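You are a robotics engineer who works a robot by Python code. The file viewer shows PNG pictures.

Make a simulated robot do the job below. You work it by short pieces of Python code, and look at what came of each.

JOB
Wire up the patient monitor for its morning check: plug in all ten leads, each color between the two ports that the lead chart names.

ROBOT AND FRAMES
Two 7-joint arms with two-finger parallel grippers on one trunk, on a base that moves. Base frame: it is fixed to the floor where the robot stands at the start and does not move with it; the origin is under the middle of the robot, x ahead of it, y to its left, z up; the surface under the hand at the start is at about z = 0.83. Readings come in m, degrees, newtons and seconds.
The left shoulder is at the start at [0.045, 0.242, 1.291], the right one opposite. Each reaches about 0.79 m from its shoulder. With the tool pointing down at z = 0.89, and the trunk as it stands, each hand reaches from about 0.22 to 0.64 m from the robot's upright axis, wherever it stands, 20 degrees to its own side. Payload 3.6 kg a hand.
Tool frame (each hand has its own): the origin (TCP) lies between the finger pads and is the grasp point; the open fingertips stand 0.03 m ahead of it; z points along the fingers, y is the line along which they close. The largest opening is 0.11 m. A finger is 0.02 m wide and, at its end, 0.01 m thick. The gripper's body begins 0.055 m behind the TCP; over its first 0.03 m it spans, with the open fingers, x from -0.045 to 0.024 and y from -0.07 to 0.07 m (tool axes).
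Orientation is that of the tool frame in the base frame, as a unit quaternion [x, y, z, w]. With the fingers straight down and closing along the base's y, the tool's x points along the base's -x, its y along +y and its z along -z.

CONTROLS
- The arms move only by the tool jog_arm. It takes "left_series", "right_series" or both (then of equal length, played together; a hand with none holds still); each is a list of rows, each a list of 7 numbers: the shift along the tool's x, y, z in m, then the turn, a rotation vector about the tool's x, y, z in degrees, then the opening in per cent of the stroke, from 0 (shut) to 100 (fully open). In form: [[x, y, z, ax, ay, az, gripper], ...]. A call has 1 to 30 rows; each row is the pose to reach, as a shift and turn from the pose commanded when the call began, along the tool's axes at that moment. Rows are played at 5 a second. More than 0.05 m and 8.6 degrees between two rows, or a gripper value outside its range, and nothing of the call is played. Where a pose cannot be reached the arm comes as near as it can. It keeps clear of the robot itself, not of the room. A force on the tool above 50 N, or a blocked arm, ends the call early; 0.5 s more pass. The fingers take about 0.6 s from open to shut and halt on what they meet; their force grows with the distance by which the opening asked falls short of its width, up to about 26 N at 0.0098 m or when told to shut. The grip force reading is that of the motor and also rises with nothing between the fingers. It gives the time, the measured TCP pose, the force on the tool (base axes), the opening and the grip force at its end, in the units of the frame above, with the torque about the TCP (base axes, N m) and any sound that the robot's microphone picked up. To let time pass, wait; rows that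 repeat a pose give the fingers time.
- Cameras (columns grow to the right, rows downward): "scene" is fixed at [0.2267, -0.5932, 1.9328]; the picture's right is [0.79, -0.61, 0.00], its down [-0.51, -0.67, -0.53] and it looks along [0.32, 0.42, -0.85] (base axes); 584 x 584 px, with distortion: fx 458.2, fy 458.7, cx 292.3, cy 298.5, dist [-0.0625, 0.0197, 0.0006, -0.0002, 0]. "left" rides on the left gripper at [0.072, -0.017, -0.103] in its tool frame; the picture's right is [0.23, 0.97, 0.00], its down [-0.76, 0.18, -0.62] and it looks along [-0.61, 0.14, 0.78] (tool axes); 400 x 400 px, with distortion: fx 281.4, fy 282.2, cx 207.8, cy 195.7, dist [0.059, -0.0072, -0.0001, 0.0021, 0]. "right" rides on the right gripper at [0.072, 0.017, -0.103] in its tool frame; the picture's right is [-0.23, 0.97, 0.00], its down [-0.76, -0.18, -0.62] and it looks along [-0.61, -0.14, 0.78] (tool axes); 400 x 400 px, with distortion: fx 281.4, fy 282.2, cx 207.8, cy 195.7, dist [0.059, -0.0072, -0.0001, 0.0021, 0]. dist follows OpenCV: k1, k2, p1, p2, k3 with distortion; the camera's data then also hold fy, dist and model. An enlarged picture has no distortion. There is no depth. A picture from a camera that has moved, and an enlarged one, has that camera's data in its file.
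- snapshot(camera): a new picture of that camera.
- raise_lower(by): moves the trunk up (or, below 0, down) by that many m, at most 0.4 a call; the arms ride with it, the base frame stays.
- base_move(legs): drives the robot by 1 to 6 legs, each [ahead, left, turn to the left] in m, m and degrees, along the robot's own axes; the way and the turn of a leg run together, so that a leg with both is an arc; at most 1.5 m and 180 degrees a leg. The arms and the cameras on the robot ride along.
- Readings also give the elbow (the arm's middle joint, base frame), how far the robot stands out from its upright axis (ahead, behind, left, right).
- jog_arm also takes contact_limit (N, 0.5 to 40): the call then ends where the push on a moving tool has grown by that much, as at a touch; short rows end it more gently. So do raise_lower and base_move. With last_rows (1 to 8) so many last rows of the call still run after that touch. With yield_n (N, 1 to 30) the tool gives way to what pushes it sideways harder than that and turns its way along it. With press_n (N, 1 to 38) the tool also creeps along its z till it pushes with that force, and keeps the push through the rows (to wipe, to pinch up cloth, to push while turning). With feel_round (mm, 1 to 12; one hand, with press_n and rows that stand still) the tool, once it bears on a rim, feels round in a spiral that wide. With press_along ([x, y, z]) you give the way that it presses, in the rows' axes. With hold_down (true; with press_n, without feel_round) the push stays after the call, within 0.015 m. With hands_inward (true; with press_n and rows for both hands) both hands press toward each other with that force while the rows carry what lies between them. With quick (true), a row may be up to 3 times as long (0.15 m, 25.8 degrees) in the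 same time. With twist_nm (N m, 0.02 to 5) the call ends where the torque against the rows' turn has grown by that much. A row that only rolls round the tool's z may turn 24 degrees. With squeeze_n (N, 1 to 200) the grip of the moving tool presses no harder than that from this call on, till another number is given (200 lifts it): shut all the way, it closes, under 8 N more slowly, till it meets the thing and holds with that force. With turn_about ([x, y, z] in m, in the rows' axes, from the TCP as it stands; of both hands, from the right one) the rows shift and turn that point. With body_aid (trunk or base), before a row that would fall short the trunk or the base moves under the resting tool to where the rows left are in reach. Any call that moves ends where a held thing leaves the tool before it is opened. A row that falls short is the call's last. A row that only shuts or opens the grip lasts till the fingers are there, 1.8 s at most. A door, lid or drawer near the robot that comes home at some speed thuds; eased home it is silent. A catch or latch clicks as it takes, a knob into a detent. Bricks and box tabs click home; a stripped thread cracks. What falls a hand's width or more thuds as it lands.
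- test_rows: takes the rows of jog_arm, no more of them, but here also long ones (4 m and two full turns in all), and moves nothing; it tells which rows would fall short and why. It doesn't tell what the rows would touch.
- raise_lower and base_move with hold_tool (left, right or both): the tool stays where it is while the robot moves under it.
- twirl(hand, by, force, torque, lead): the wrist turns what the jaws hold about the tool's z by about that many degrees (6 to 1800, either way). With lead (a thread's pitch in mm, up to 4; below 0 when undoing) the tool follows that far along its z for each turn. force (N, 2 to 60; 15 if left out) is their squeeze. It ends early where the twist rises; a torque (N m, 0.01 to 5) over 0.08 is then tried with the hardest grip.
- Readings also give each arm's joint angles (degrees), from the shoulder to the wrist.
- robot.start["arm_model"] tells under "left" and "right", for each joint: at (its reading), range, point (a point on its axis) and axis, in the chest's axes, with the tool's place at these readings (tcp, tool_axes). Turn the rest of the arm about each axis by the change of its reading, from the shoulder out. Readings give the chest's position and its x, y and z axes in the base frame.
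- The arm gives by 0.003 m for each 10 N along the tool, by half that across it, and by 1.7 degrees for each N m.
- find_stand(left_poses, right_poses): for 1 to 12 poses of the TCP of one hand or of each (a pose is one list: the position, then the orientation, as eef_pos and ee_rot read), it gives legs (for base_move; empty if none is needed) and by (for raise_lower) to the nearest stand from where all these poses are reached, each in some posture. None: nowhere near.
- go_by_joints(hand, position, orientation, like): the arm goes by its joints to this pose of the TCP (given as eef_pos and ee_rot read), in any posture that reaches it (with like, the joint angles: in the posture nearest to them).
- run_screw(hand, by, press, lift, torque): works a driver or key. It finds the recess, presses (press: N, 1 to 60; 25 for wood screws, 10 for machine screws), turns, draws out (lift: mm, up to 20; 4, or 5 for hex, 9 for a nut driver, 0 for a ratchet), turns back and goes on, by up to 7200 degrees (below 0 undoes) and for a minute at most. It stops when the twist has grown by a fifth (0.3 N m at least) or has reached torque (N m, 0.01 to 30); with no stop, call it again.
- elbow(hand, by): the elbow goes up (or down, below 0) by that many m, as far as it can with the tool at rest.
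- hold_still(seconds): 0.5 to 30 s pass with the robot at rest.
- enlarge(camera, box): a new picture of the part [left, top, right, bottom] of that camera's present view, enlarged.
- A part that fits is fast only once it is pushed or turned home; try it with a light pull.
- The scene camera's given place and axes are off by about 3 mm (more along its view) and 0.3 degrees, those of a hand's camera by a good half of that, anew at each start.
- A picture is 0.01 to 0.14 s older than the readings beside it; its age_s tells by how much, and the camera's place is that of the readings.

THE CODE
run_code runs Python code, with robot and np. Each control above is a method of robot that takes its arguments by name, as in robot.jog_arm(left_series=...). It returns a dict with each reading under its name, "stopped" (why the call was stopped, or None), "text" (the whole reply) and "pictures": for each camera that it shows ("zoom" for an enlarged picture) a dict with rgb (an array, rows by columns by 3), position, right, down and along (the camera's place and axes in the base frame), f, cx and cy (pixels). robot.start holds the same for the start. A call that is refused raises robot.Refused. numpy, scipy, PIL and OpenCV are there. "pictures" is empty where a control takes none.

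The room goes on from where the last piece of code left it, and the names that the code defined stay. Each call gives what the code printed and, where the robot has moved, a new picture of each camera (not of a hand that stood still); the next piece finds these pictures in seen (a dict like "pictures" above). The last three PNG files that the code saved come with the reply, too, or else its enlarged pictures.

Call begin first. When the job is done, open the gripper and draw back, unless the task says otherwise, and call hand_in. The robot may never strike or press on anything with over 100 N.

Request:
begin()

```text
The code runs in /workdir/runs/start0.
time_s: 0.0
left_eef_pos: [0.3947, 0.2084, 1.2998]
left_ee_rot: [0.001, 1.0, 0.0, 0.001]
left_force: [0.1, -0.4, -0.2]
left_moment: [-0.04, -0.01, 0.02]
left_opening: 0.1098
left_grasp_force: 0.1
left_joint angles: [129.2, 46.1, -97.1, 107.5, 162.4, -124.6, 106.1]
left_elbow: [0.2399, 0.4457, 1.4256]
right_eef_pos: [0.444, -0.1158, 1.226]
right_ee_rot: [0.0, 1.0, 0.0, 0.001]
right_force: [0.3, 0.7, -0.8]
right_moment: [-0.01, -0.01, 0.0]
right_opening: 0.11
right_grasp_force: 0.1
right_joint angles: [119.1, 29.6, -99.9, 98.8, -103.2, 109.0, -147.8]
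right_elbow: [0.3043, -0.3701, 1.4086]
trunk travel left (down, up): [-0.406, 0.357]
robot x, y, heading: [-0.0007, 0.0006, -0.1]
stands out: [0.499, 0.27, 0.513, 0.437]
chest position: [0.026, 0.0007, 1.2926]
chest axes: [[0.9975, 0.0, -0.07], [0.0, 1.0, 0.0], [0.07, 0.0, 0.9975]]
at 0 s; pictures: scene, right, left
```

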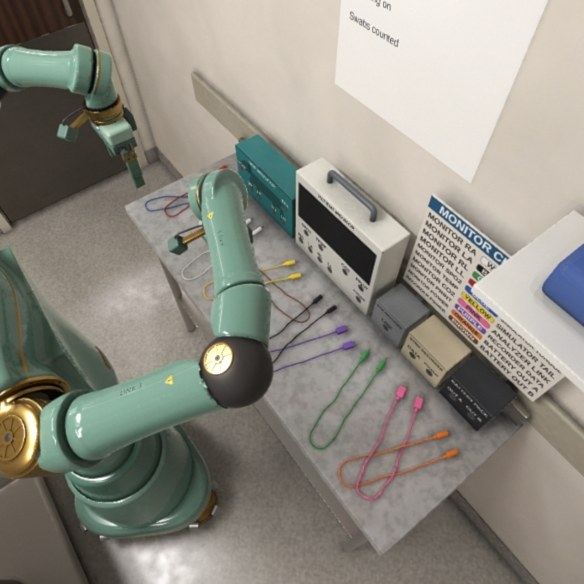

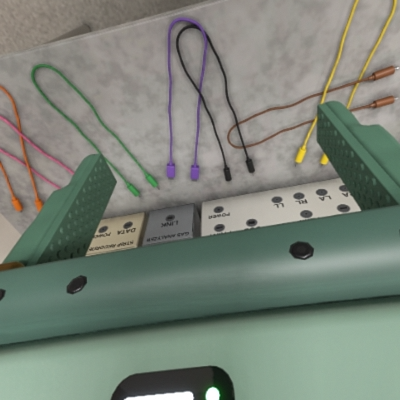

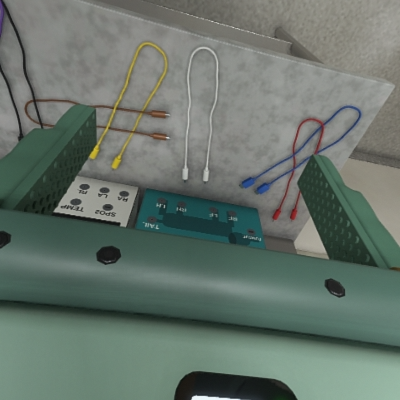

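```python
print(robot.start.keys())
print({k:v for k,v in robot.start.items() if k not in('pictures','text')})
for k,p in robot.start['pictures'].items():
    print(k,{a:b for a,b in p.items() if a!='rgb'})
r=robot.enlarge(camera='scene',box=[390,180,584,410])
r=robot.enlarge(camera='scene',box=[220,120,420,320])
r=robot.enlarge(camera='scene',box=[350,270,530,450])
print({a:b for a,b in r['pictures']['zoom'].items() if a!='rgb'}, r['pictures']['zoom']['rgb'].shape)
```

```text
dict_keys(['stopped', 'text', 'time_s', 'left_eef_pos', 'left_ee_rot', 'left_force', 'left_moment', 'left_opening', 'left_grasp_force', 'left_joint angles', 'left_elbow', 'right_eef_pos', 'right_ee_rot', 'right_force', 'right_moment', 'right_opening', 'right_grasp_force', 'right_joint angles', 'right_elbow', 'trunk travel left (down, up)', 'robot x, y, heading', 'stands out', 'chest position', 'chest axes', 'pictures', 'arm_model'])
{'stopped': None, 'time_s': 0.0, 'left_eef_pos': [0.3947, 0.2084, 1.2998], 'left_ee_rot': [0.001, 1.0, 0.0, 0.001], 'left_force': [0.1, -0.4, -0.2], 'left_moment': [-0.04, -0.01, 0.02], 'left_opening': 0.1098, 'left_grasp_force': 0.1, 'left_joint angles': [129.2, 46.1, -97.1, 107.5, 162.4, -124.6, 106.1], 'left_elbow': [0.2399, 0.4457, 1.4256], 'right_eef_pos': [0.444, -0.1158, 1.226], 'right_ee_rot': [0.0, 1.0, 0.0, 0.001], 'right_force': [0.3, 0.7, -0.8], 'right_moment': [-0.01, -0.01, 0.0], 'right_opening': 0.11, 'right_grasp_force': 0.1, 'right_joint angles': [119.1, 29.6, -99.9, 98.8, -103.2, 109.0, -147.8], 'right_elbow': [0.3043, -0.3701, 1.4086], 'trunk travel left (down, up)': [-0.406, 0.357], 'robot x, y, heading': [-0.0007, 0.0006, -0.1], 'stands out': [0.499, 0.27, 0.513, 0.437], 'chest position': [0.026, 0.0007, 1.2926], 'chest axes': [[0.9975, 0.0, -0.07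], [0.0, 1.0, 0.0], [0.07, 0.0, 0.9975]], 'arm_model': {'left': {'at': [129.21, 46.07, -97.12, 107.52, 162.43, -124.56, 106.14], 'range': [[-66.0, 170.0], [-23.0, 147.0], [-147.0, 147.0], [2.0, 144.0], [-164.0, 164.0], [-164.0, 164.0], [-172.0, 172.0]], 'point': [[0.0194, 0.1736, 0.0002], [0.0194, 0.2416, 0.0002], [0.0697, 0.3091, 0.0413], [0.2055, 0.4463, 0.1476], [0.2666, 0.3798, 0.182], [0.3529, 0.2087, 0.2226], [0.3568, 0.2087, 0.1678]], 'axis': [[0.0, -1.0, 0.0], [-0.6326, 0.0, 0.7745], [-0.5373, -0.7202, -0.4389], [0.5585, 0.086, -0.825], [-0.4409, 0.8733, -0.2074], [-0.8653, 0.2404, 0.4399], [-0.0708, 0.0005, 0.9975]], 'slides': [False, False, False, False, False, False, False], 'tcp': [0.3664, 0.2086, 0.0331], 'tool_axes': [[-0.9975, -0.0008, -0.0708], [-0.0007, 1.0, -0.0006], [0.0708, -0.0005, -0.9975]]}, 'right': {'at': [119.09, 29.57, -99.86, 98.81, -103.16, 109.01, -147.8], 'range': [[-66.0, 170.0], [-23.0, 147.0], [-147.0, 147.0], [2.0, 144.0], [-164.0, 164.0], [-164.0, 164.0], [-172.0, 172.0]], 'point': [[0.0194, -0.1737, 0.0002], [0.0194, -0.2418, 0.0002], [0.0905, -0.288, 0.0398], [0.2713, -0.3708, 0.1348], [0.331, -0.2962, 0.1493], [0.4065, -0.1155, 0.1535], [0.4104, -0.1155, 0.0986]], 'axis': [[0.0, -1.0, 0.0], [0.4866, 0.0, -0.8736], [0.7598, -0.4935, 0.4232], [-0.4055, 0.1489, 0.9019], [0.3858, 0.9223, 0.0212], [-0.4258, 0.7326, -0.531], [0.0696, 0.0001, -0.9976]], 'slides': [False, False, False, False, False, False, False], 'tcp': [0.4198, -0.1155, -0.0361], 'tool_axes': [[-0.9976, -0.0004, -0.0696], [-0.0004, 1.0, 0.0001], [0.0696, 0.0001, -0.9976]]}}}
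scene {'position': array([ 0.2267, -0.5932,  1.9328]), 'right': array([ 0.794 , -0.6079,  0.    ]), 'down': array([-0.5142, -0.6716, -0.5335]), 'along': array([ 0.3243,  0.4236, -0.8458]), 'f': 458.2, 'cx': 292.3, 'cy': 298.5, 'fy': 458.7, 'dist': array([-0.0625,  0.0197,  0.0006, -0.0002,  0.    ]), 'model': 'radial', 'age_s': 0.034}
right {'position': array([ 0.3695, -0.0999,  1.3306]), 'right': array([2.260e-01, 9.741e-01, 6.000e-04]), 'down': array([ 0.7631, -0.1774,  0.6215]), 'along': array([ 0.6055, -0.14  , -0.7835]), 'f': 281.4, 'cx': 207.8, 'cy': 195.7, 'fy': 282.2, 'dist': array([ 0.059 , -0.0072, -0.0001,  0.0021,  0.    ]), 'model': 'radial', 'age_s': 0.051}
left {'position': array([0.3214, 0.1905, 1.4011]), 'right': array([-0.2287,  0.9735,  0.    ]), 'down': array([0.7605, 0.1786, 0.6243]), 'along': array([ 0.6078,  0.1428, -0.7812]), 'f': 281.4, 'cx': 207.8, 'cy': 195.7, 'fy': 282.2, 'dist': array([ 0.059 , -0.0072, -0.0001,  0.0021,  0.    ]), 'model': 'radial', 'age_s': 0.024}
{'position': array([ 0.2267, -0.5932,  1.9328]), 'right': array([ 0.794 , -0.6079,  0.    ]), 'down': array([-0.5142, -0.6716, -0.5335]), 'along': array([ 0.3243,  0.4236, -0.8458]), 'f': 1445.6, 'cx': -182.4, 'cy': 93.9, 'age_s': 0.034} (584, 584, 3)
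at 0 s; pictures: 002_zoom.png, 003_zoom.png, 004_zoom.png
```

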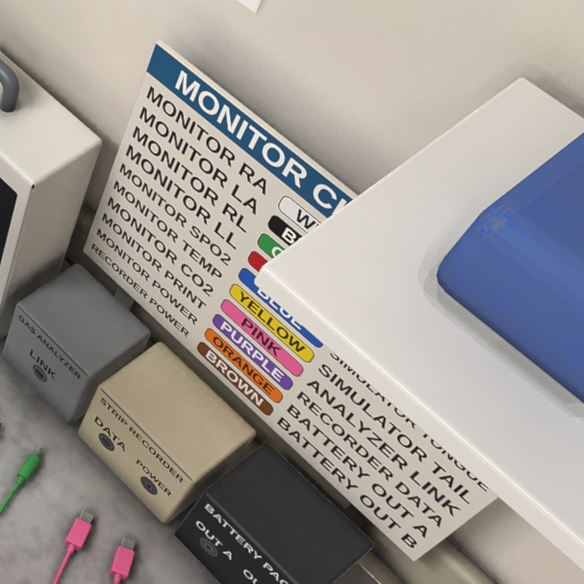

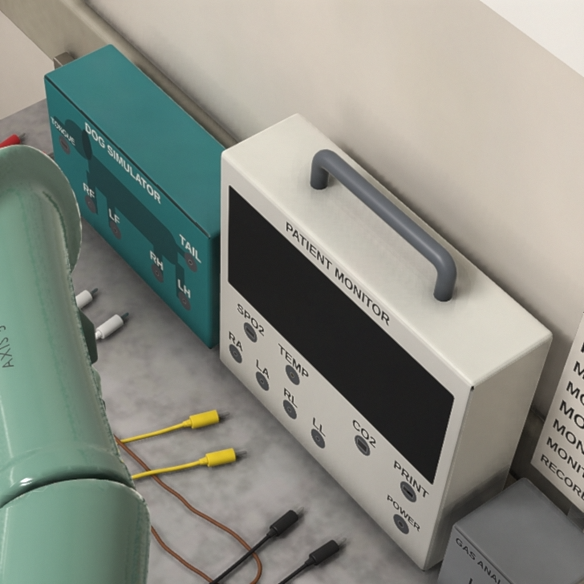

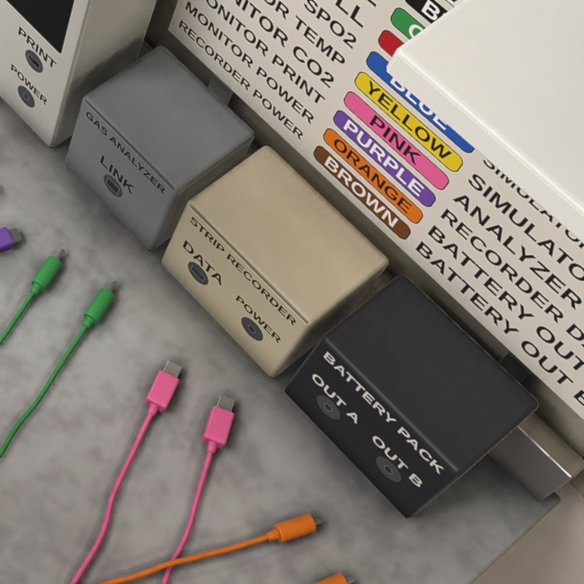

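```python
import time, cv2
from PIL import Image, ImageDraw
from scipy.spatial.transform import Rotation as Rot, Slerp
np.set_printoptions(precision=4,suppress=True,linewidth=160)
A=np.array
def KD(p):
    K=A([[p['f'],0,p['cx']],[0,p.get('fy',p['f']),p['cy']],[0,0,1.]])
    return K,A(p.get('dist',np.zeros(5)),float)
def camR(p): return np.stack([p['right'],p['down'],p['along']],1)
def ray(p,uv):
    K,D=KD(p)
    n=cv2.undistortPoints(A(uv,float).reshape(1,1,2),K,D).ravel()
    d=camR(p)@A([n[0],n[1],1.]); return A(p['position'],float),d/np.linalg.norm(d)
def onz(p,uv,z):
    o,d=ray(p,uv); return o+d*(z-o[2])/d[2]
def onx(p,uv,x):
    o,d=ray(p,uv); return o+d*(x-o[0])/d[0]
def proj(p,X):
    K,D=KD(p); X=A(X,float).reshape(-1,3)
    c=(X-p['position'])@camR(p)
    uv,_=cv2.projectPoints(c,np.zeros(3),np.zeros(3),K,D)
    return uv.reshape(-1,2).squeeze()
def tri(obs):
    M=np.zeros((3,3));b=np.zeros(3);rs=[]
    for p,uv in obs:
        o,d=ray(p,uv);P=np.eye(3)-np.outer(d,d);M+=P;b+=P@o;rs.append((o,P))
    X=np.linalg.solve(M,b)
    return X,A([np.linalg.norm(P@(X-o)) for o,P in rs])
S0=robot.start['pictures']['scene'];L0=robot.start['pictures']['left'];R0=robot.start['pictures']['right']
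for n,uv in dict(tblFL=(125,206),tblFR=(381,555),tblBR=(524,421),monBR=(366,314),monBL=(296,243),batt=(476,430),rec=(435,386),gas=(397,347)).items():
    print(n,onz(S0,uv,0.83))
print(tri([(S0,(343,329)),(R0,(195,172))]))
print(tri([(S0,(290,263)),(L0,(95,152))]))
print(tri([(S0,(290,263)),(L0,(117,162))]))
for k in('left','right'):
    Image.fromarray(robot.start['pictures'][k]['rgb'][::-1,::-1]).resize((1000,1000),Image.LANCZOS).save(k+'.png')
Image.fromarray(S0['rgb']).resize((1168,1168),Image.LANCZOS).save('s.png')
```

```text
tblFL [0.4305 0.5812 0.83  ]
tblFR [ 0.407  -0.6693  0.83  ]
tblBR [ 0.8875 -0.6738  0.83  ]
monBR [ 0.7818 -0.2065  0.83  ]
monBL [0.7815 0.1127 0.83  ]
batt [ 0.7752 -0.614   0.83  ]
rec [ 0.7788 -0.4727  0.83  ]
gas [ 0.7789 -0.333   0.83  ]
(array([ 0.6989, -0.2023,  0.8207]), array([0.0047, 0.0047]))
(array([0.6852, 0.0286, 0.8766]), array([0.0134, 0.0134]))
(array([0.7191, 0.0628, 0.8285]), array([0.0018, 0.0018]))
at 0 s; pictures: left.png, right.png, s.png
```

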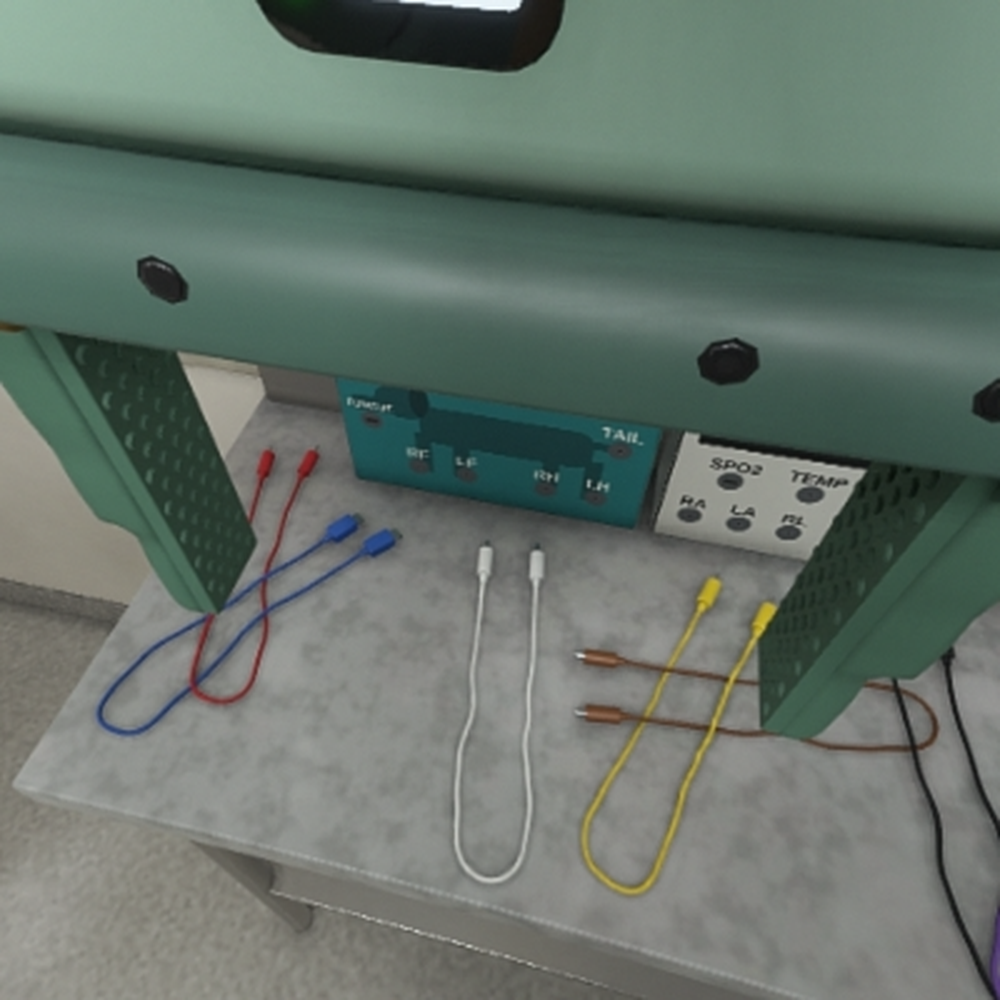

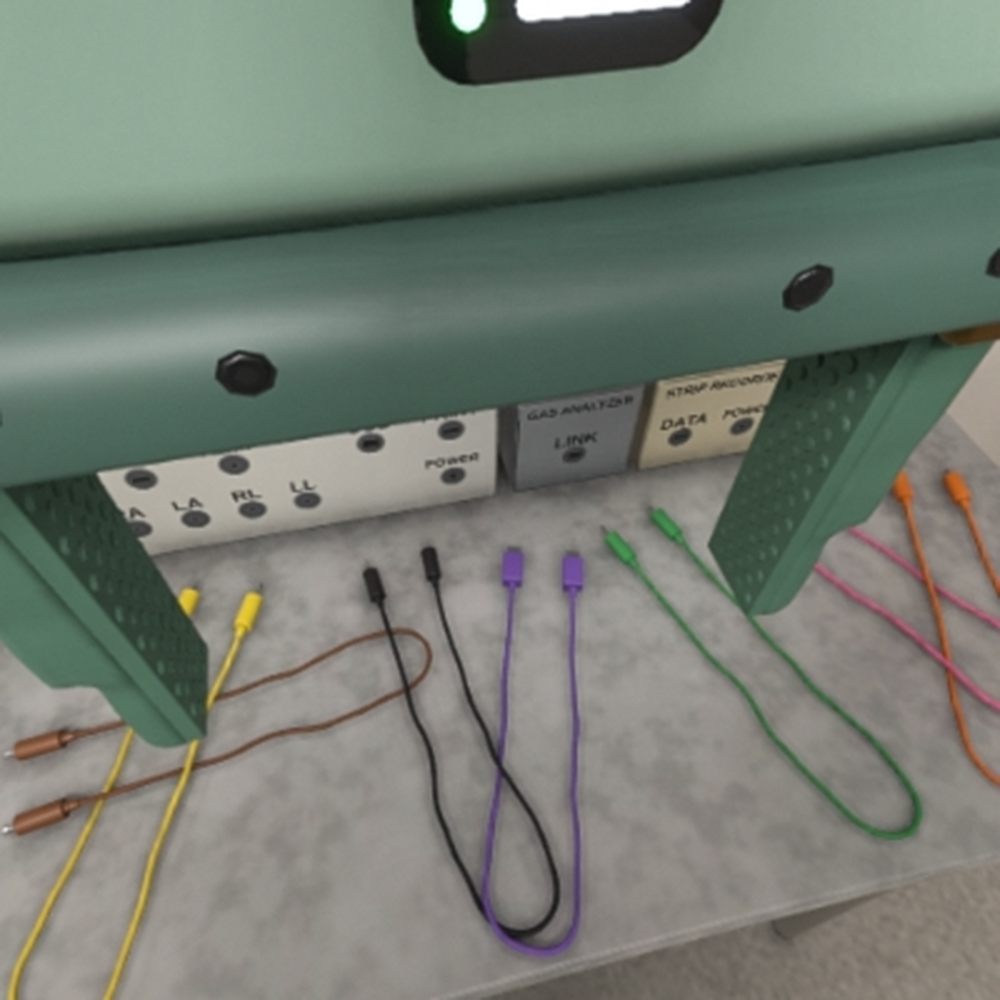

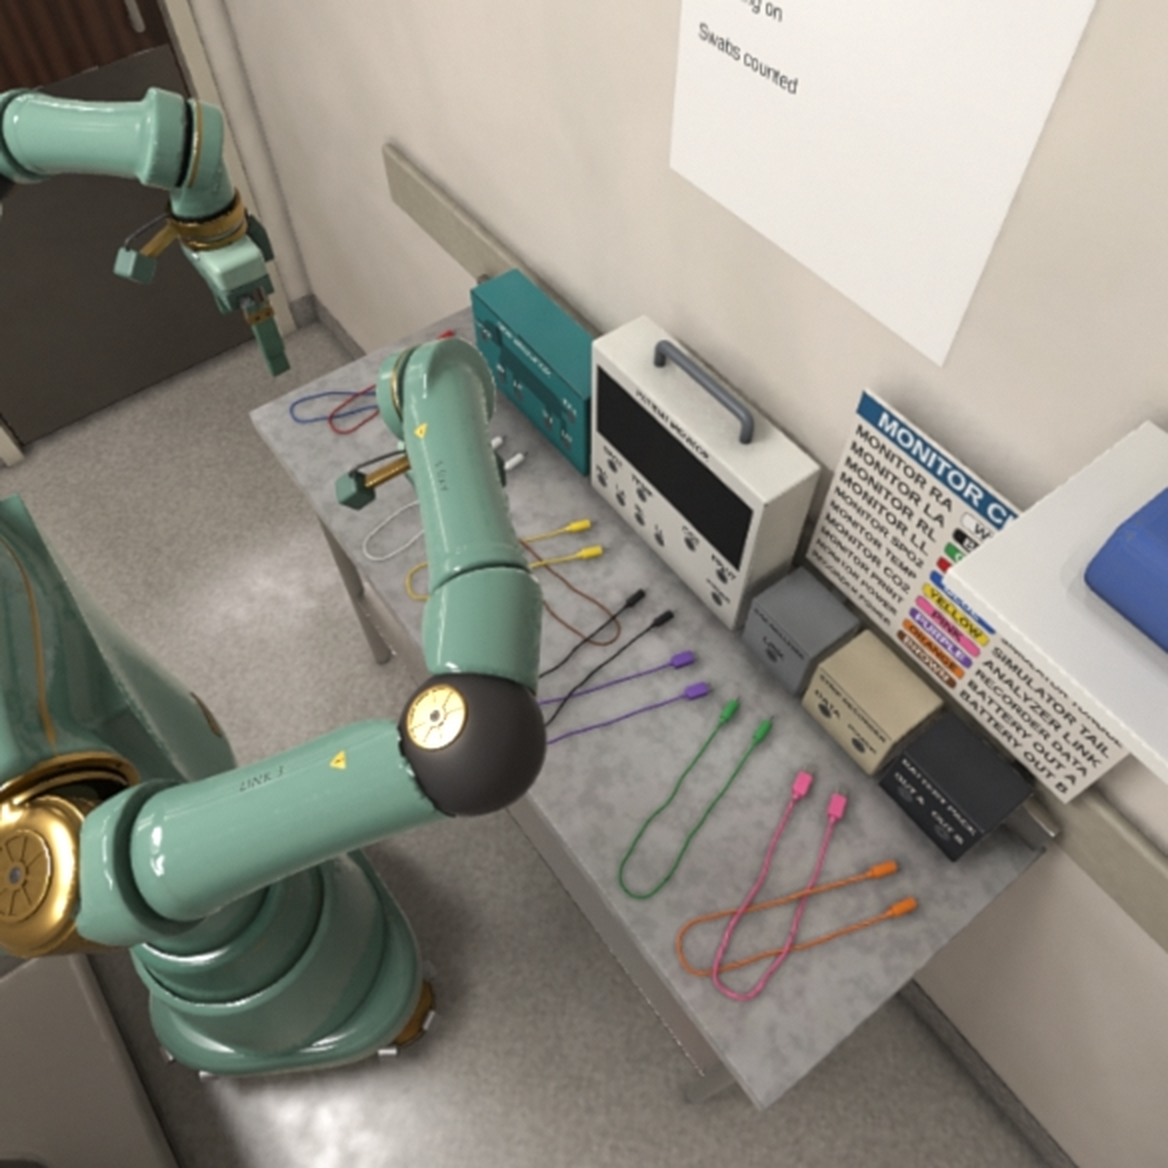

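```python
ST=dict(robot.start)
GR={'left':100.,'right':100.}
def upd(r):
    for k,v in r.items():
        if k not in('pictures',): ST[k]=v
    return r
def pose(h): return A(ST[h+'_eef_pos'],float),Rot.from_quat(ST[h+'_ee_rot'])
def ori(tilt,yaw=0,roll=0):
    # yaw: heading of plug axis (deg, ccw from +x); tilt: fingers lean forward; roll about the plug axis
    return Rot.from_euler('z',yaw,degrees=True)*Rot.from_euler('x',roll,degrees=True)*Rot.from_euler('y',-tilt,degrees=True)*Rot.from_quat([0,1,0,0])
def mkrows(h,wps,step=0.03,astep=6,g=None,nmin=1,start=None):
    p0,r0=start if start is not None else pose(h); rows=[];pa,ra=p0,r0
    g=GR[h] if g is None else g
    for p,r in wps:
        p=A(p,float); r=ra if r is None else r
        n=int(max(nmin,np.ceil(np.linalg.norm(p-pa)/step),np.ceil(np.degrees((ra.inv()*r).magnitude())/astep)))
        sl=Slerp([0,1],Rot.concatenate([ra,r]))
        for i in range(1,n+1):
            s=i/n;q=pa+(p-pa)*s;rr=sl(s)
            rows.append([float(x) for x in list(r0.inv().apply(q-p0))+list(np.degrees((r0.inv()*rr).as_rotvec()))+[g]])
        pa,ra=p,r
    return rows
def brief(r,h=None):
    for hh in ([h] if h else ['left','right']):
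        p,R=pose(hh)
        print(hh,'p',p,'F',ST[hh+'_force'],'M',ST[hh+'_moment'],'open',ST[hh+'_opening'],'gf',ST[hh+'_grasp_force'],'elb',ST[hh+'_elbow'],'q',ST[hh+'_joint angles'])
    if r.get('stopped'): print('STOPPED:',r['stopped'])
def test(h,wps,**k):
    rows=mkrows(h,wps,step=0.06,astep=12,**k)
    r=robot.test_rows(**{h+'_series':rows});return r['text']
print(test('right',[((0.56,-0.33,1.12),ori(65,-10))]))
print(test('left',[((0.56,0.2,1.05),ori(50,0))]))
print(onz(S0,(45,478),0.8),onz(S0,(85,584),0.8),onz(S0,(45,478),0.0),onz(S0,(85,584),0.0))
```

```text
right hand would fall short: row 5, 6 (row 5: joint 5 at its end (1 is at the shoulder); short by 0.005 m and 1.0 degrees; another posture of the arm reaches the last pose; with body_aid the robot looks for a place from which the rows are in reach)
every row is in reach
[-0.1163 -0.0687  0.8   ] [-0.1319 -0.3298  0.8   ] [-0.3585  0.3018  0.    ] [-0.3851 -0.1437  0.    ]
at 0 s; pictures: scene
```

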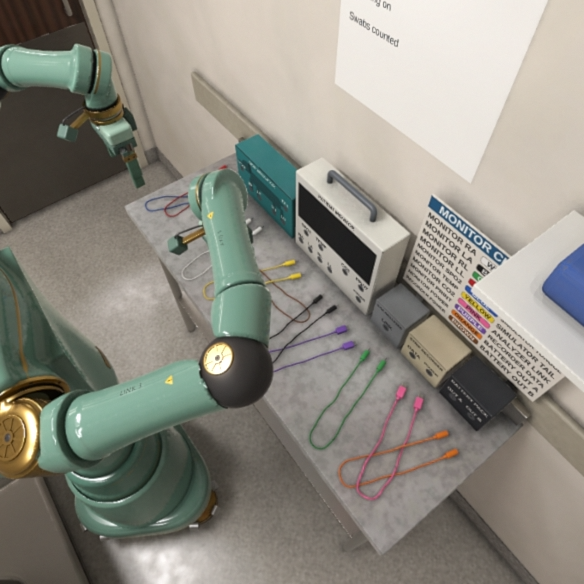

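```python
from scipy.optimize import least_squares
AM=robot.start['arm_model']
def _rot(ax,a):
    K=A([[0,-ax[2],ax[1]],[ax[2],0,-ax[0]],[-ax[1],ax[0],0]]);return np.eye(3)+np.sin(a)*K+(1-np.cos(a))*K@K
def fk(h,q,chest=None,full=False):
    m=AM[h];R=np.eye(3);t=np.zeros(3);pts=[]
    for i in range(7):
        ax=A(m['axis'][i]);ax=ax/np.linalg.norm(ax);p=A(m['point'][i])
        pts.append(R@p+t)
        Ri=_rot(ax,np.radians(q[i]-m['at'][i]))
        t=R@(p-Ri@p)+t;R=R@Ri
    P=R@A(m['tcp'])+t;T=R@A(m['tool_axes']).T
    cp,cR=chest if chest is not None else (A(ST['chest position']),A(ST['chest axes']).T)
    if full: return cp+cR@P,cR@T,[cp+cR@x for x in pts]
    return cp+cR@P,cR@T
print(fk('left',ST['left_joint angles']),fk('right',ST['right_joint angles']))
def ik(h,p,R,q0,chest=None,w=0.002):
    rg=A(AM[h]['range']);mid=rg.mean(1);half=(rg[:,1]-rg[:,0])/2;Rm=R.as_matrix()
    def f(q):
        P,T=fk(h,q,chest)
        return np.r_[(P-p)*10,Rot.from_matrix(Rm.T@T).as_rotvec()*2,w*((q-mid)/half)**3*10]
    s=least_squares(f,np.clip(q0,rg[:,0]+1,rg[:,1]-1),bounds=(rg[:,0],rg[:,1]),max_nfev=60)
    return s.x,np.linalg.norm(s.fun[:6])
rng=np.random.default_rng(0)
def iks(h,p,R,chest=None,n=25):
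    rg=A(AM[h]['range']);out=[]
    for i in range(n):
        q,e=ik(h,A(p),R,rng.uniform(rg[:,0],rg[:,1]),chest)
        if e<0.02 and all(np.abs(q-o).max()>15 for o in out): out.append(q)
    return out
for dz in (0,-0.15):
  ch=(A(ST['chest position'])+[0.05,0,dz],A(ST['chest axes']).T)
  for h,p in(('left',(0.72,0.2,0.89)),('right',(0.72,-0.2,0.89))):
    for q in iks(h,p,ori(40),ch,n=14):
        print(dz,h,q.round(0),fk(h,q,ch,True)[2][3])
```

```text
(array([0.394 , 0.2096, 1.3001]), array([[-1.    , -0.0004,  0.0015],
       [-0.0004,  1.    , -0.0004],
       [-0.0015, -0.0004, -1.    ]])) (array([ 0.4425, -0.1152,  1.2271]), array([[-1.    ,  0.0004,  0.0002],
       [ 0.0004,  1.    , -0.0004],
       [-0.0002, -0.0003, -1.    ]]))
0 left [ 55.  18. -62.  52.  40. -52.  55.] [0.3426 0.313  1.1122]
0 left [ 84. -23. 134.  52. -55. -20. -67.] [0.3828 0.1399 1.2196]
0 left [  77.   19. -114.   52. -140.   36. -119.] [0.3826 0.3164 1.1903]
0 left [ 84. -23. 134.  52. 115.  20. 103.] [0.3828 0.1399 1.2196]
0 right [ 52.  16. -53.  52.  37. -54.  51.] [ 0.3361 -0.3047  1.1011]
0 right [ 59.  19. -70.  52.  44. -50.  59.] [ 0.349  -0.3183  1.1243]
0 right [ 45. -17.  28.  52. 144.  55. 151.] [ 0.3142 -0.1637  1.0809]
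0 right [ 84. -23. 133.  52. 115.  20. 103.] [ 0.3826 -0.1388  1.2192]
-0.15 left [ 66.  27. -61.  74.  57. -78.  65.] [0.3576 0.3605 1.0169]
-0.15 left [  96.   28. -115.   74. -134.   51. -126.] [0.384  0.3646 1.1403]
-0.15 right [ 47. -11.   8.  74. 141.  90. 149.] [ 0.326  -0.1834  0.9373]
-0.15 right [ 76.  30. -79.  74.  63. -69.  71.] [ 0.3671 -0.3733  1.0583]
-0.15 right [  96.   28. -115.   74. -134.   51. -126.] [ 0.3836 -0.3642  1.1403]
-0.15 right [ 52.  13. -29.  74.  42. -89.  49.] [ 0.3389 -0.2998  0.9532]
at 0 s; pictures: none, as the robot has not moved
```

```python
def jog(h,wps,g=None,step=0.03,astep=6,nmin=1,hold=0,**kw):
    if g is not None: GR[h]=float(g)
    rows=mkrows(h,wps,step,astep,None,nmin)
    rows+= [rows[-1]]*hold
    assert len(rows)<=30,len(rows)
    r=upd(robot.jog_arm(**{h+'_series':rows},**kw))
    if r['stopped']: print('STOPPED:',r['stopped'])
    return r
tgt=A([0.52,-0.3,1.18]);R=ori(62,-15)
q,e=ik('right',tgt,R,A([70,30,-70,100,60,-70,70.]));print(q,e)
r=upd(robot.go_by_joints(hand='right',position=list(tgt),orientation=list(R.as_quat()),like=list(q)))
print(r['text'])
r=jog('left',[((0.56,0.2,1.08),ori(45,0))]);print(r['text'])
```

```text
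[  51.5024   54.4276  -44.3967  128.5612   51.671  -108.0625  100.1631] 0.0001477786259432224
time_s: 4.6
left_eef_pos: [0.3946, 0.2084, 1.2999]
left_ee_rot: [0.001, 1.0, 0.0, 0.001]
left_force: [0.6, 0.0, 1.2]
left_moment: [0.01, 0.0, 0.03]
left_opening: 0.1098
left_grasp_force: 0.0
left_joint angles: [129.0, 46.1, -97.1, 107.6, 162.3, -124.4, 106.1]
left_elbow: [0.2431, 0.4462, 1.4247]
right_eef_pos: [0.5196, -0.3006, 1.1787]
right_ee_rot: [0.112, 0.849, -0.068, 0.512]
right_force: [0.4, 0.4, -0.3]
right_moment: [0.01, -0.01, 0.01]
right_opening: 0.11
right_grasp_force: 0.0
right_joint angles: [54.4, 56.1, -48.6, 128.5, 51.4, -106.8, 102.3]
right_elbow: [0.2037, -0.4877, 1.1863]
trunk travel left (down, up): [-0.406, 0.357]
robot x, y, heading: [-0.0007, 0.0006, -0.1]
stands out: [0.567, 0.27, 0.514, 0.562]
chest position: [0.0262, -0.0002, 1.292]
chest axes: [[0.9976, 0.0, -0.0694], [0.0, 1.0, -0.0001], [0.0694, 0.0001, 0.9976]]
time_s: 7.1
left_eef_pos: [0.5582, 0.201, 1.0796]
left_ee_rot: [0.001, 0.924, 0.002, 0.382]
left_force: [0.3, -0.3, -0.1]
left_moment: [0.0, -0.04, 0.0]
left_opening: 0.1098
left_grasp_force: 0.0
left_joint angles: [84.0, 46.2, -92.2, 110.6, 59.6, -80.8, 99.3]
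left_elbow: [0.281, 0.447, 1.2485]
right_eef_pos: [0.5193, -0.3001, 1.1806]
right_ee_rot: [0.111, 0.849, -0.068, 0.512]
right_force: [0.3, 0.7, -0.1]
right_moment: [0.0, 0.03, 0.01]
right_opening: 0.11
right_grasp_force: 0.0
right_joint angles: [54.5, 55.9, -48.6, 128.5, 51.4, -107.0, 102.3]
right_elbow: [0.2068, -0.4873, 1.1827]
left joints allow a turn about the tool's z of: [300.0, -80.0]
trunk travel left (down, up): [-0.406, 0.357]
robot x, y, heading: [-0.0007, 0.0006, -0.1]
stands out: [0.587, 0.27, 0.51, 0.561]
chest position: [0.0258, -0.0003, 1.2921]
chest axes: [[0.9976, 0.0, -0.069], [0.0, 1.0, 0.0], [0.069, 0.0, 0.9976]]
at 7 s; pictures: scene, right, left
```

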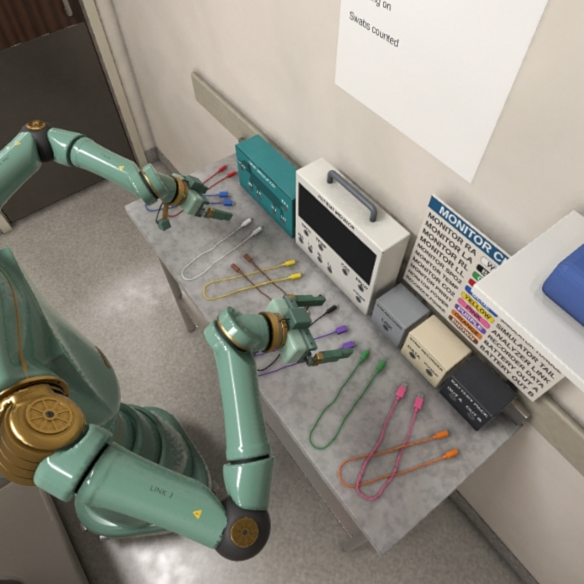

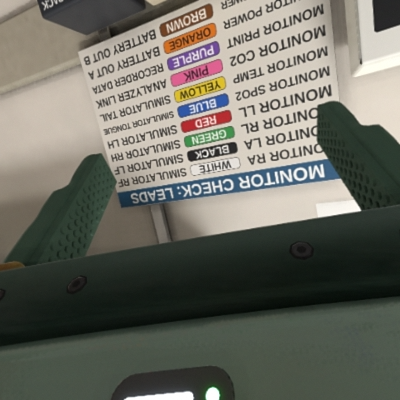

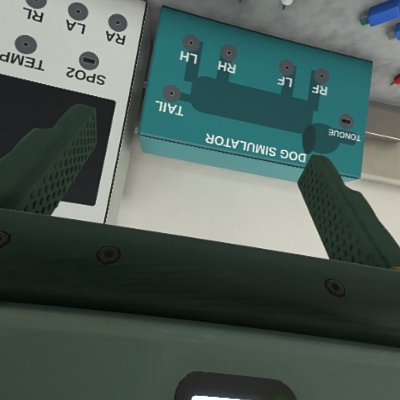

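```python
def save(name,img,flip=True,size=None):
    im=Image.fromarray(np.ascontiguousarray(img[::-1,::-1] if flip else img))
    if size: im=im.resize((size,int(size*im.size[1]/im.size[0])),Image.LANCZOS)
    im.save(name+'.png')
def zoom(cam,box):
    return robot.enlarge(camera=cam,box=[int(round(b)) for b in box])['pictures']['zoom']
S1=seen['scene'];L1=seen['left'];R1=seen['right']
z=zoom('right',[70,0,340,270]);save('a',z['rgb'],size=900);print(z['rgb'].shape)
z=zoom('right',[70,20,240,190]);save('b',z['rgb'],size=900)
z=zoom('left',[140,0,380,240]);save('c',z['rgb'],size=900)
```

```text
(400, 400, 3)
at 7 s; pictures: a.png, b.png, c.png
```

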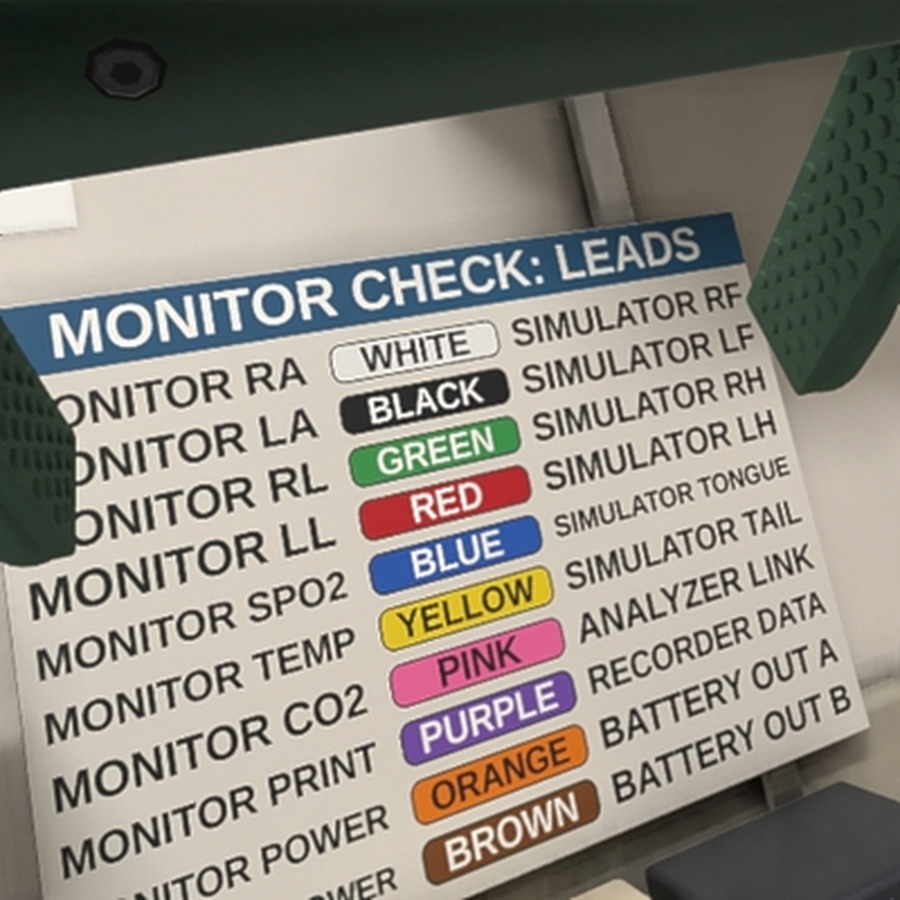

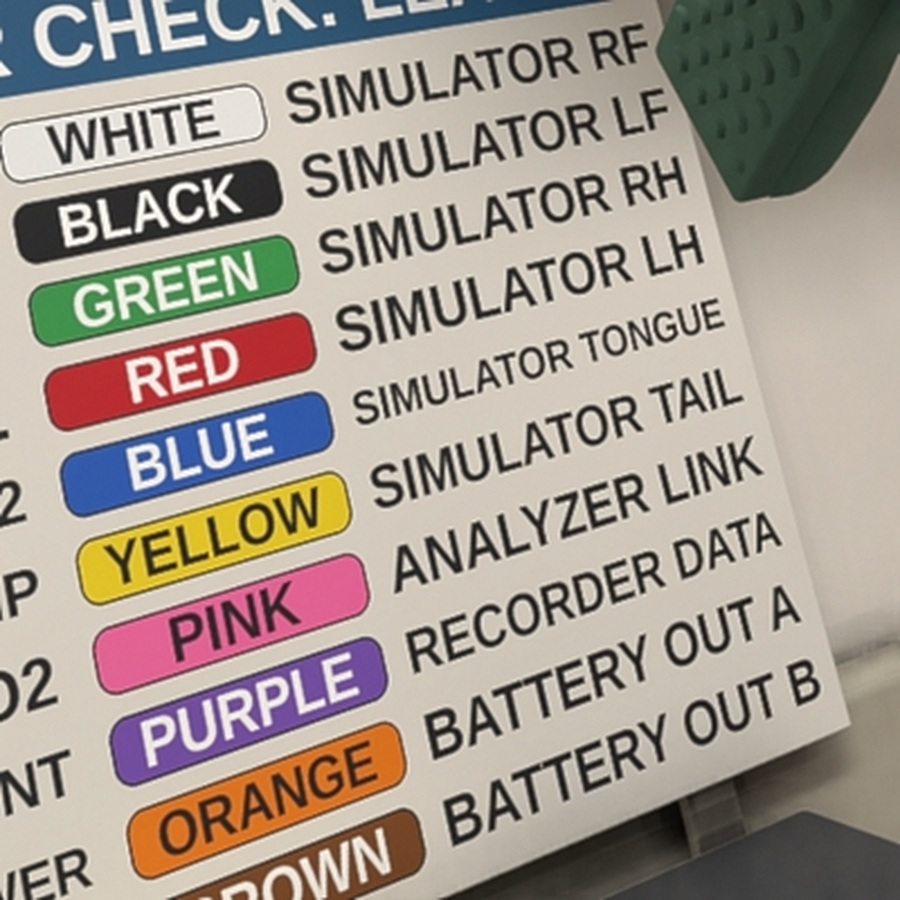

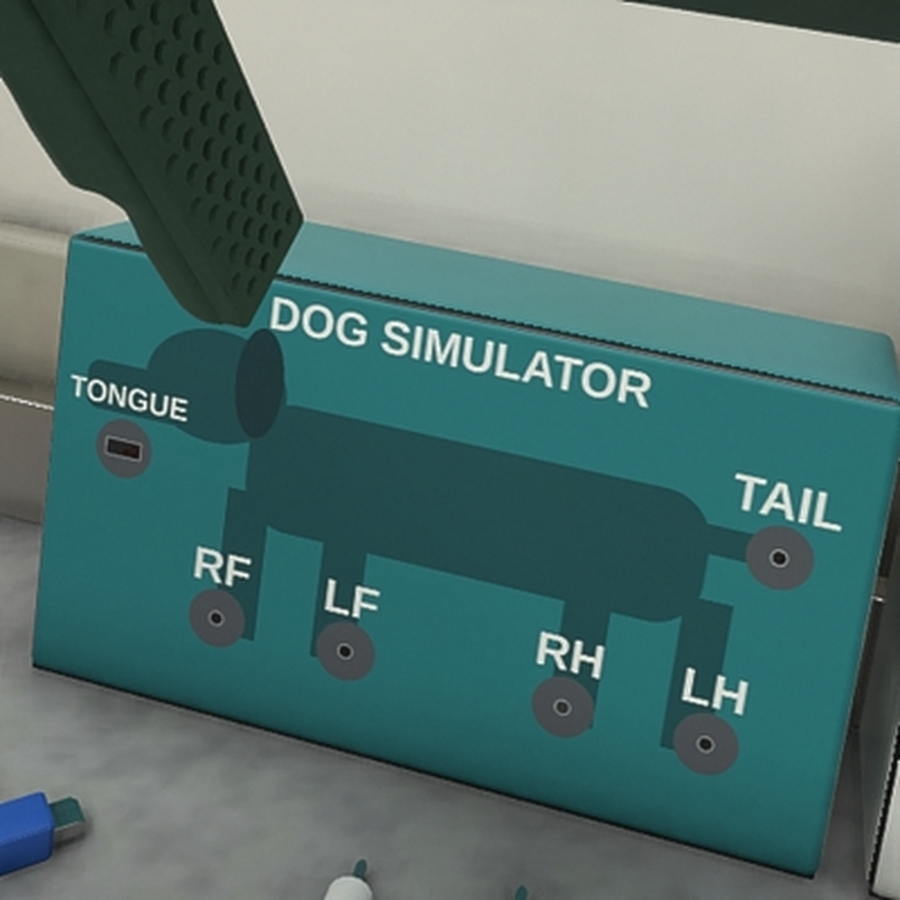

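```python
def grid(name,imgs,cols=2,size=500,flip=False):
    n=len(imgs);rows=(n+cols-1)//cols
    W=Image.new('RGB',(cols*size,rows*size))
    for i,im in enumerate(imgs):
        f=flip[i] if isinstance(flip,(list,tuple)) else flip
        W.paste(Image.fromarray(np.ascontiguousarray(im[::-1,::-1] if f else im)).resize((size,size),Image.LANCZOS),((i%cols)*size,(i//cols)*size))
    W.save(name+'.png')
def zc(cam,uv,w):
    N=584 if cam=='scene' else 400
    u=min(max(uv[0],w/2),N-w/2);v=min(max(uv[1],w/2),N-w/2)
    l=int(round(u-w/2));t=int(round(v-w/2))
    return zoom(cam,[l,t,l+w,t+w])
grid('a',[zc('scene',(385,455),110)['rgb'],zc('scene',(410,405),60)['rgb'],zc('scene',(262,275),100)['rgb'],zc('scene',(225,190),70)['rgb']],size=584)
grid('b',[zc('left',(345,120),50)['rgb'],zc('left',(90,60),50)['rgb'],zc('left',(375,25),50)['rgb'],zc('left',(117,25),50)['rgb']],flip=True)
```

```text
at 7 s; pictures: a.png, b.png
```

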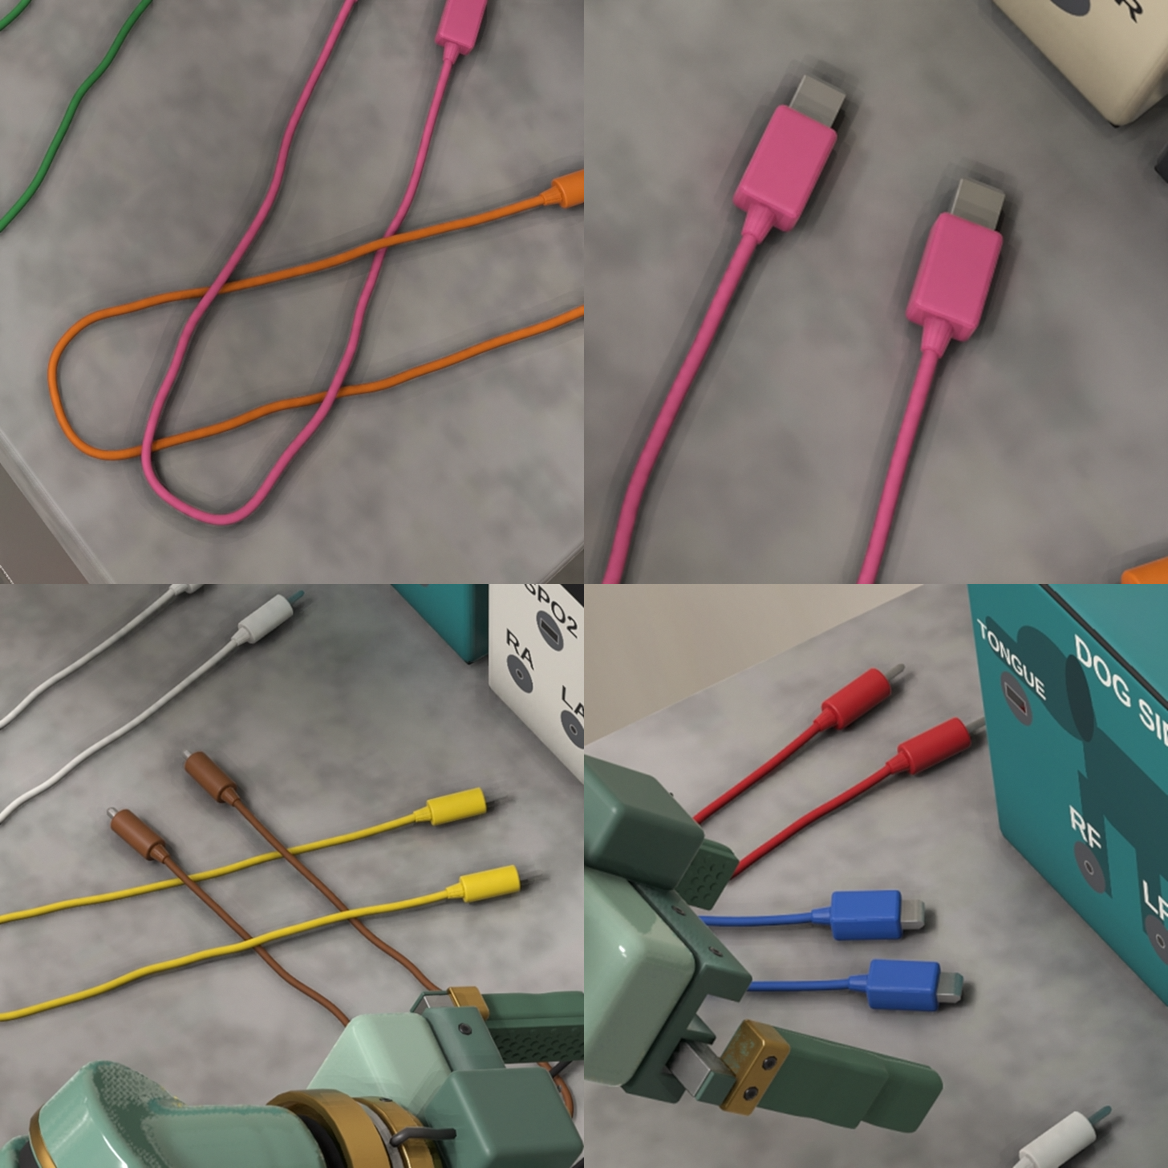

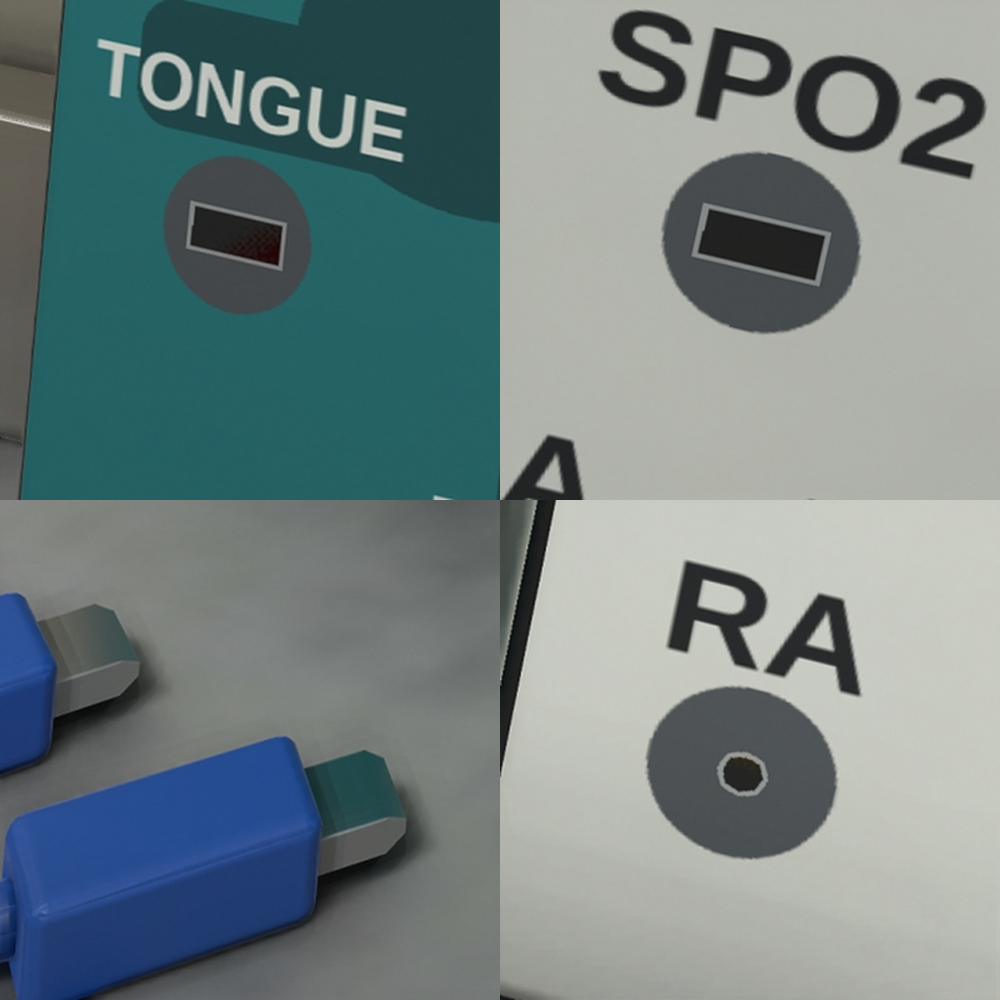

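```python
sc=dict(TONGUE=(486,331),RF=(501,369),LF=(517,386),RH=(548,420),LH=(566,438),TAIL=(570,419),RA=(601,479),LA=(620,497),RL=(639,517),LL=(658,538),SPO2=(612,464),TEMP=(641,493),CO2=(689,544),PRINT=(721,574),POWER=(716,598),LINK=(772,655),DATA=(824,709),RPOWER=(857,746),OUTA=(904,794),OUTB=(941,835))
lc=dict(TONGUE=(346,120),RF=(321,75),LF=(287,67),RH=(228,53),LH=(191,43),TAIL=(171,93),RA=(118,21),LA=(77,12),SPO2=(89,60),TEMP=(26,45))
for k in lc: print(k,*tri([(S1,A(sc[k])/2-0.25),(L1,lc[k])]))
PORT={k:onx(S1,A(sc[k])/2-0.25,0.778) for k in sc}
for k in PORT: print(k,PORT[k])
r=upd(robot.raise_lower(by=-0.13));print(r['text'])
r=jog('right',[((0.60,-0.2,0.99),ori(35,0))]);brief(r)
r=jog('left',[((0.60,0.2,0.99),ori(35,0))]);brief(r)
```

```text
TONGUE [0.8031 0.4237 0.908 ] [0.0017 0.0017]
RF [0.797  0.3761 0.8574] [0.0064 0.0064]
LF [0.7912 0.3222 0.863 ] [0.0073 0.0073]
RH [0.7875 0.2346 0.8644] [0.0043 0.0043]
LH [0.785  0.1846 0.8668] [0.0052 0.0052]
TAIL [0.7808 0.1673 0.9349] [0.0007 0.0007]
RA [0.7804 0.0915 0.865 ] [0.0027 0.0027]
LA [0.7794 0.045  0.869 ] [0.0027 0.0027]
SPO2 [0.7811 0.0677 0.9215] [0.0023 0.0023]
TEMP [0.7793 0.0002 0.9238] [0.0021 0.0021]
TONGUE [0.778  0.381  0.9533]
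RF [0.778  0.347  0.8989]
LF [0.778  0.303  0.8961]
RH [0.778  0.2208 0.8884]
LH [0.778  0.1746 0.8882]
TAIL [0.778  0.1633 0.9391]
RA [0.778  0.088  0.8744]
LA [0.778  0.0428 0.8767]
RL [ 0.778  -0.0014  0.8745]
LL [ 0.778  -0.0446  0.8703]
SPO2 [0.778  0.0638 0.9309]
TEMP [ 0.778  -0.0015  0.9298]
CO2 [ 0.778  -0.1047  0.9223]
PRINT [ 0.778  -0.1689  0.9255]
POWER [ 0.778  -0.1695  0.8669]
LINK [ 0.778  -0.2813  0.866 ]
DATA [ 0.778  -0.3792  0.8633]
RPOWER [ 0.778  -0.4403  0.8565]
OUTA [ 0.778  -0.5208  0.8563]
OUTB [ 0.778  -0.584   0.8502]
time_s: 9.2
left_eef_pos: [0.5586, 0.2017, 0.9506]
left_ee_rot: [0.0, 0.925, 0.001, 0.381]
left_force: [-0.1, 0.2, -0.4]
left_moment: [0.0, 0.02, 0.02]
left_opening: 0.1098
left_grasp_force: 0.0
left_joint angles: [62.1, 44.7, -59.1, 119.2, 59.2, -100.2, 92.7]
left_elbow: [0.2819, 0.4426, 1.0266]
right_eef_pos: [0.5198, -0.3004, 1.0505]
right_ee_rot: [0.113, 0.85, -0.067, 0.51]
right_force: [-0.1, 0.6, 0.1]
right_moment: [-0.01, 0.01, 0.05]
right_opening: 0.11
right_grasp_force: 0.0
right_joint angles: [38.7, 40.8, -20.5, 136.3, 50.9, -120.9, 89.1]
right_elbow: [0.2246, -0.4367, 0.9576]
trunk travel left (down, up): [-0.276, 0.487]
robot x, y, heading: [-0.0008, 0.0006, -0.1]
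stands out: [0.587, 0.27, 0.517, 0.512]
chest position: [0.0614, 0.0005, 1.162]
chest axes: [[0.9855, 0.0, -0.1698], [0.0, 1.0, 0.0001], [0.1698, -0.0001, 0.9855]]
left p [0.5595 0.2007 0.9488] F [0.1, -0.5, 0.9] M [-0.02, 0.01, 0.01] open 0.1098 gf 0.1 elb [0.2819, 0.4426, 1.0266] q [62.1, 44.7, -59.2, 119.1, 59.1, -100.1, 92.7]
right p [ 0.5995 -0.1988  0.989 ] F [0.1, 0.1, 0.7] M [0.01, 0.02, -0.04] open 0.11 gf 0.0 elb [0.3107, -0.3506, 0.9756] q [56.2, 22.8, -30.2, 105.0, 72.2, -128.7, 80.2]
left p [0.5992 0.1989 0.9897] F [-0.1, 0.4, -0.3] M [0.0, 0.01, 0.01] open 0.1098 gf 0.1 elb [0.3192, 0.416, 1.0587] q [73.1, 38.4, -56.9, 105.2, 78.9, -108.6, 87.7]
right p [ 0.5994 -0.1988  0.9888] F [0.3, 0.0, 0.6] M [0.0, 0.0, 0.0] open 0.11 gf 0.0 elb [0.311, -0.3501, 0.9748] q [56.2, 22.8, -30.2, 105.1, 72.1, -128.6, 80.2]
at 12 s; pictures: scene, right, left
```

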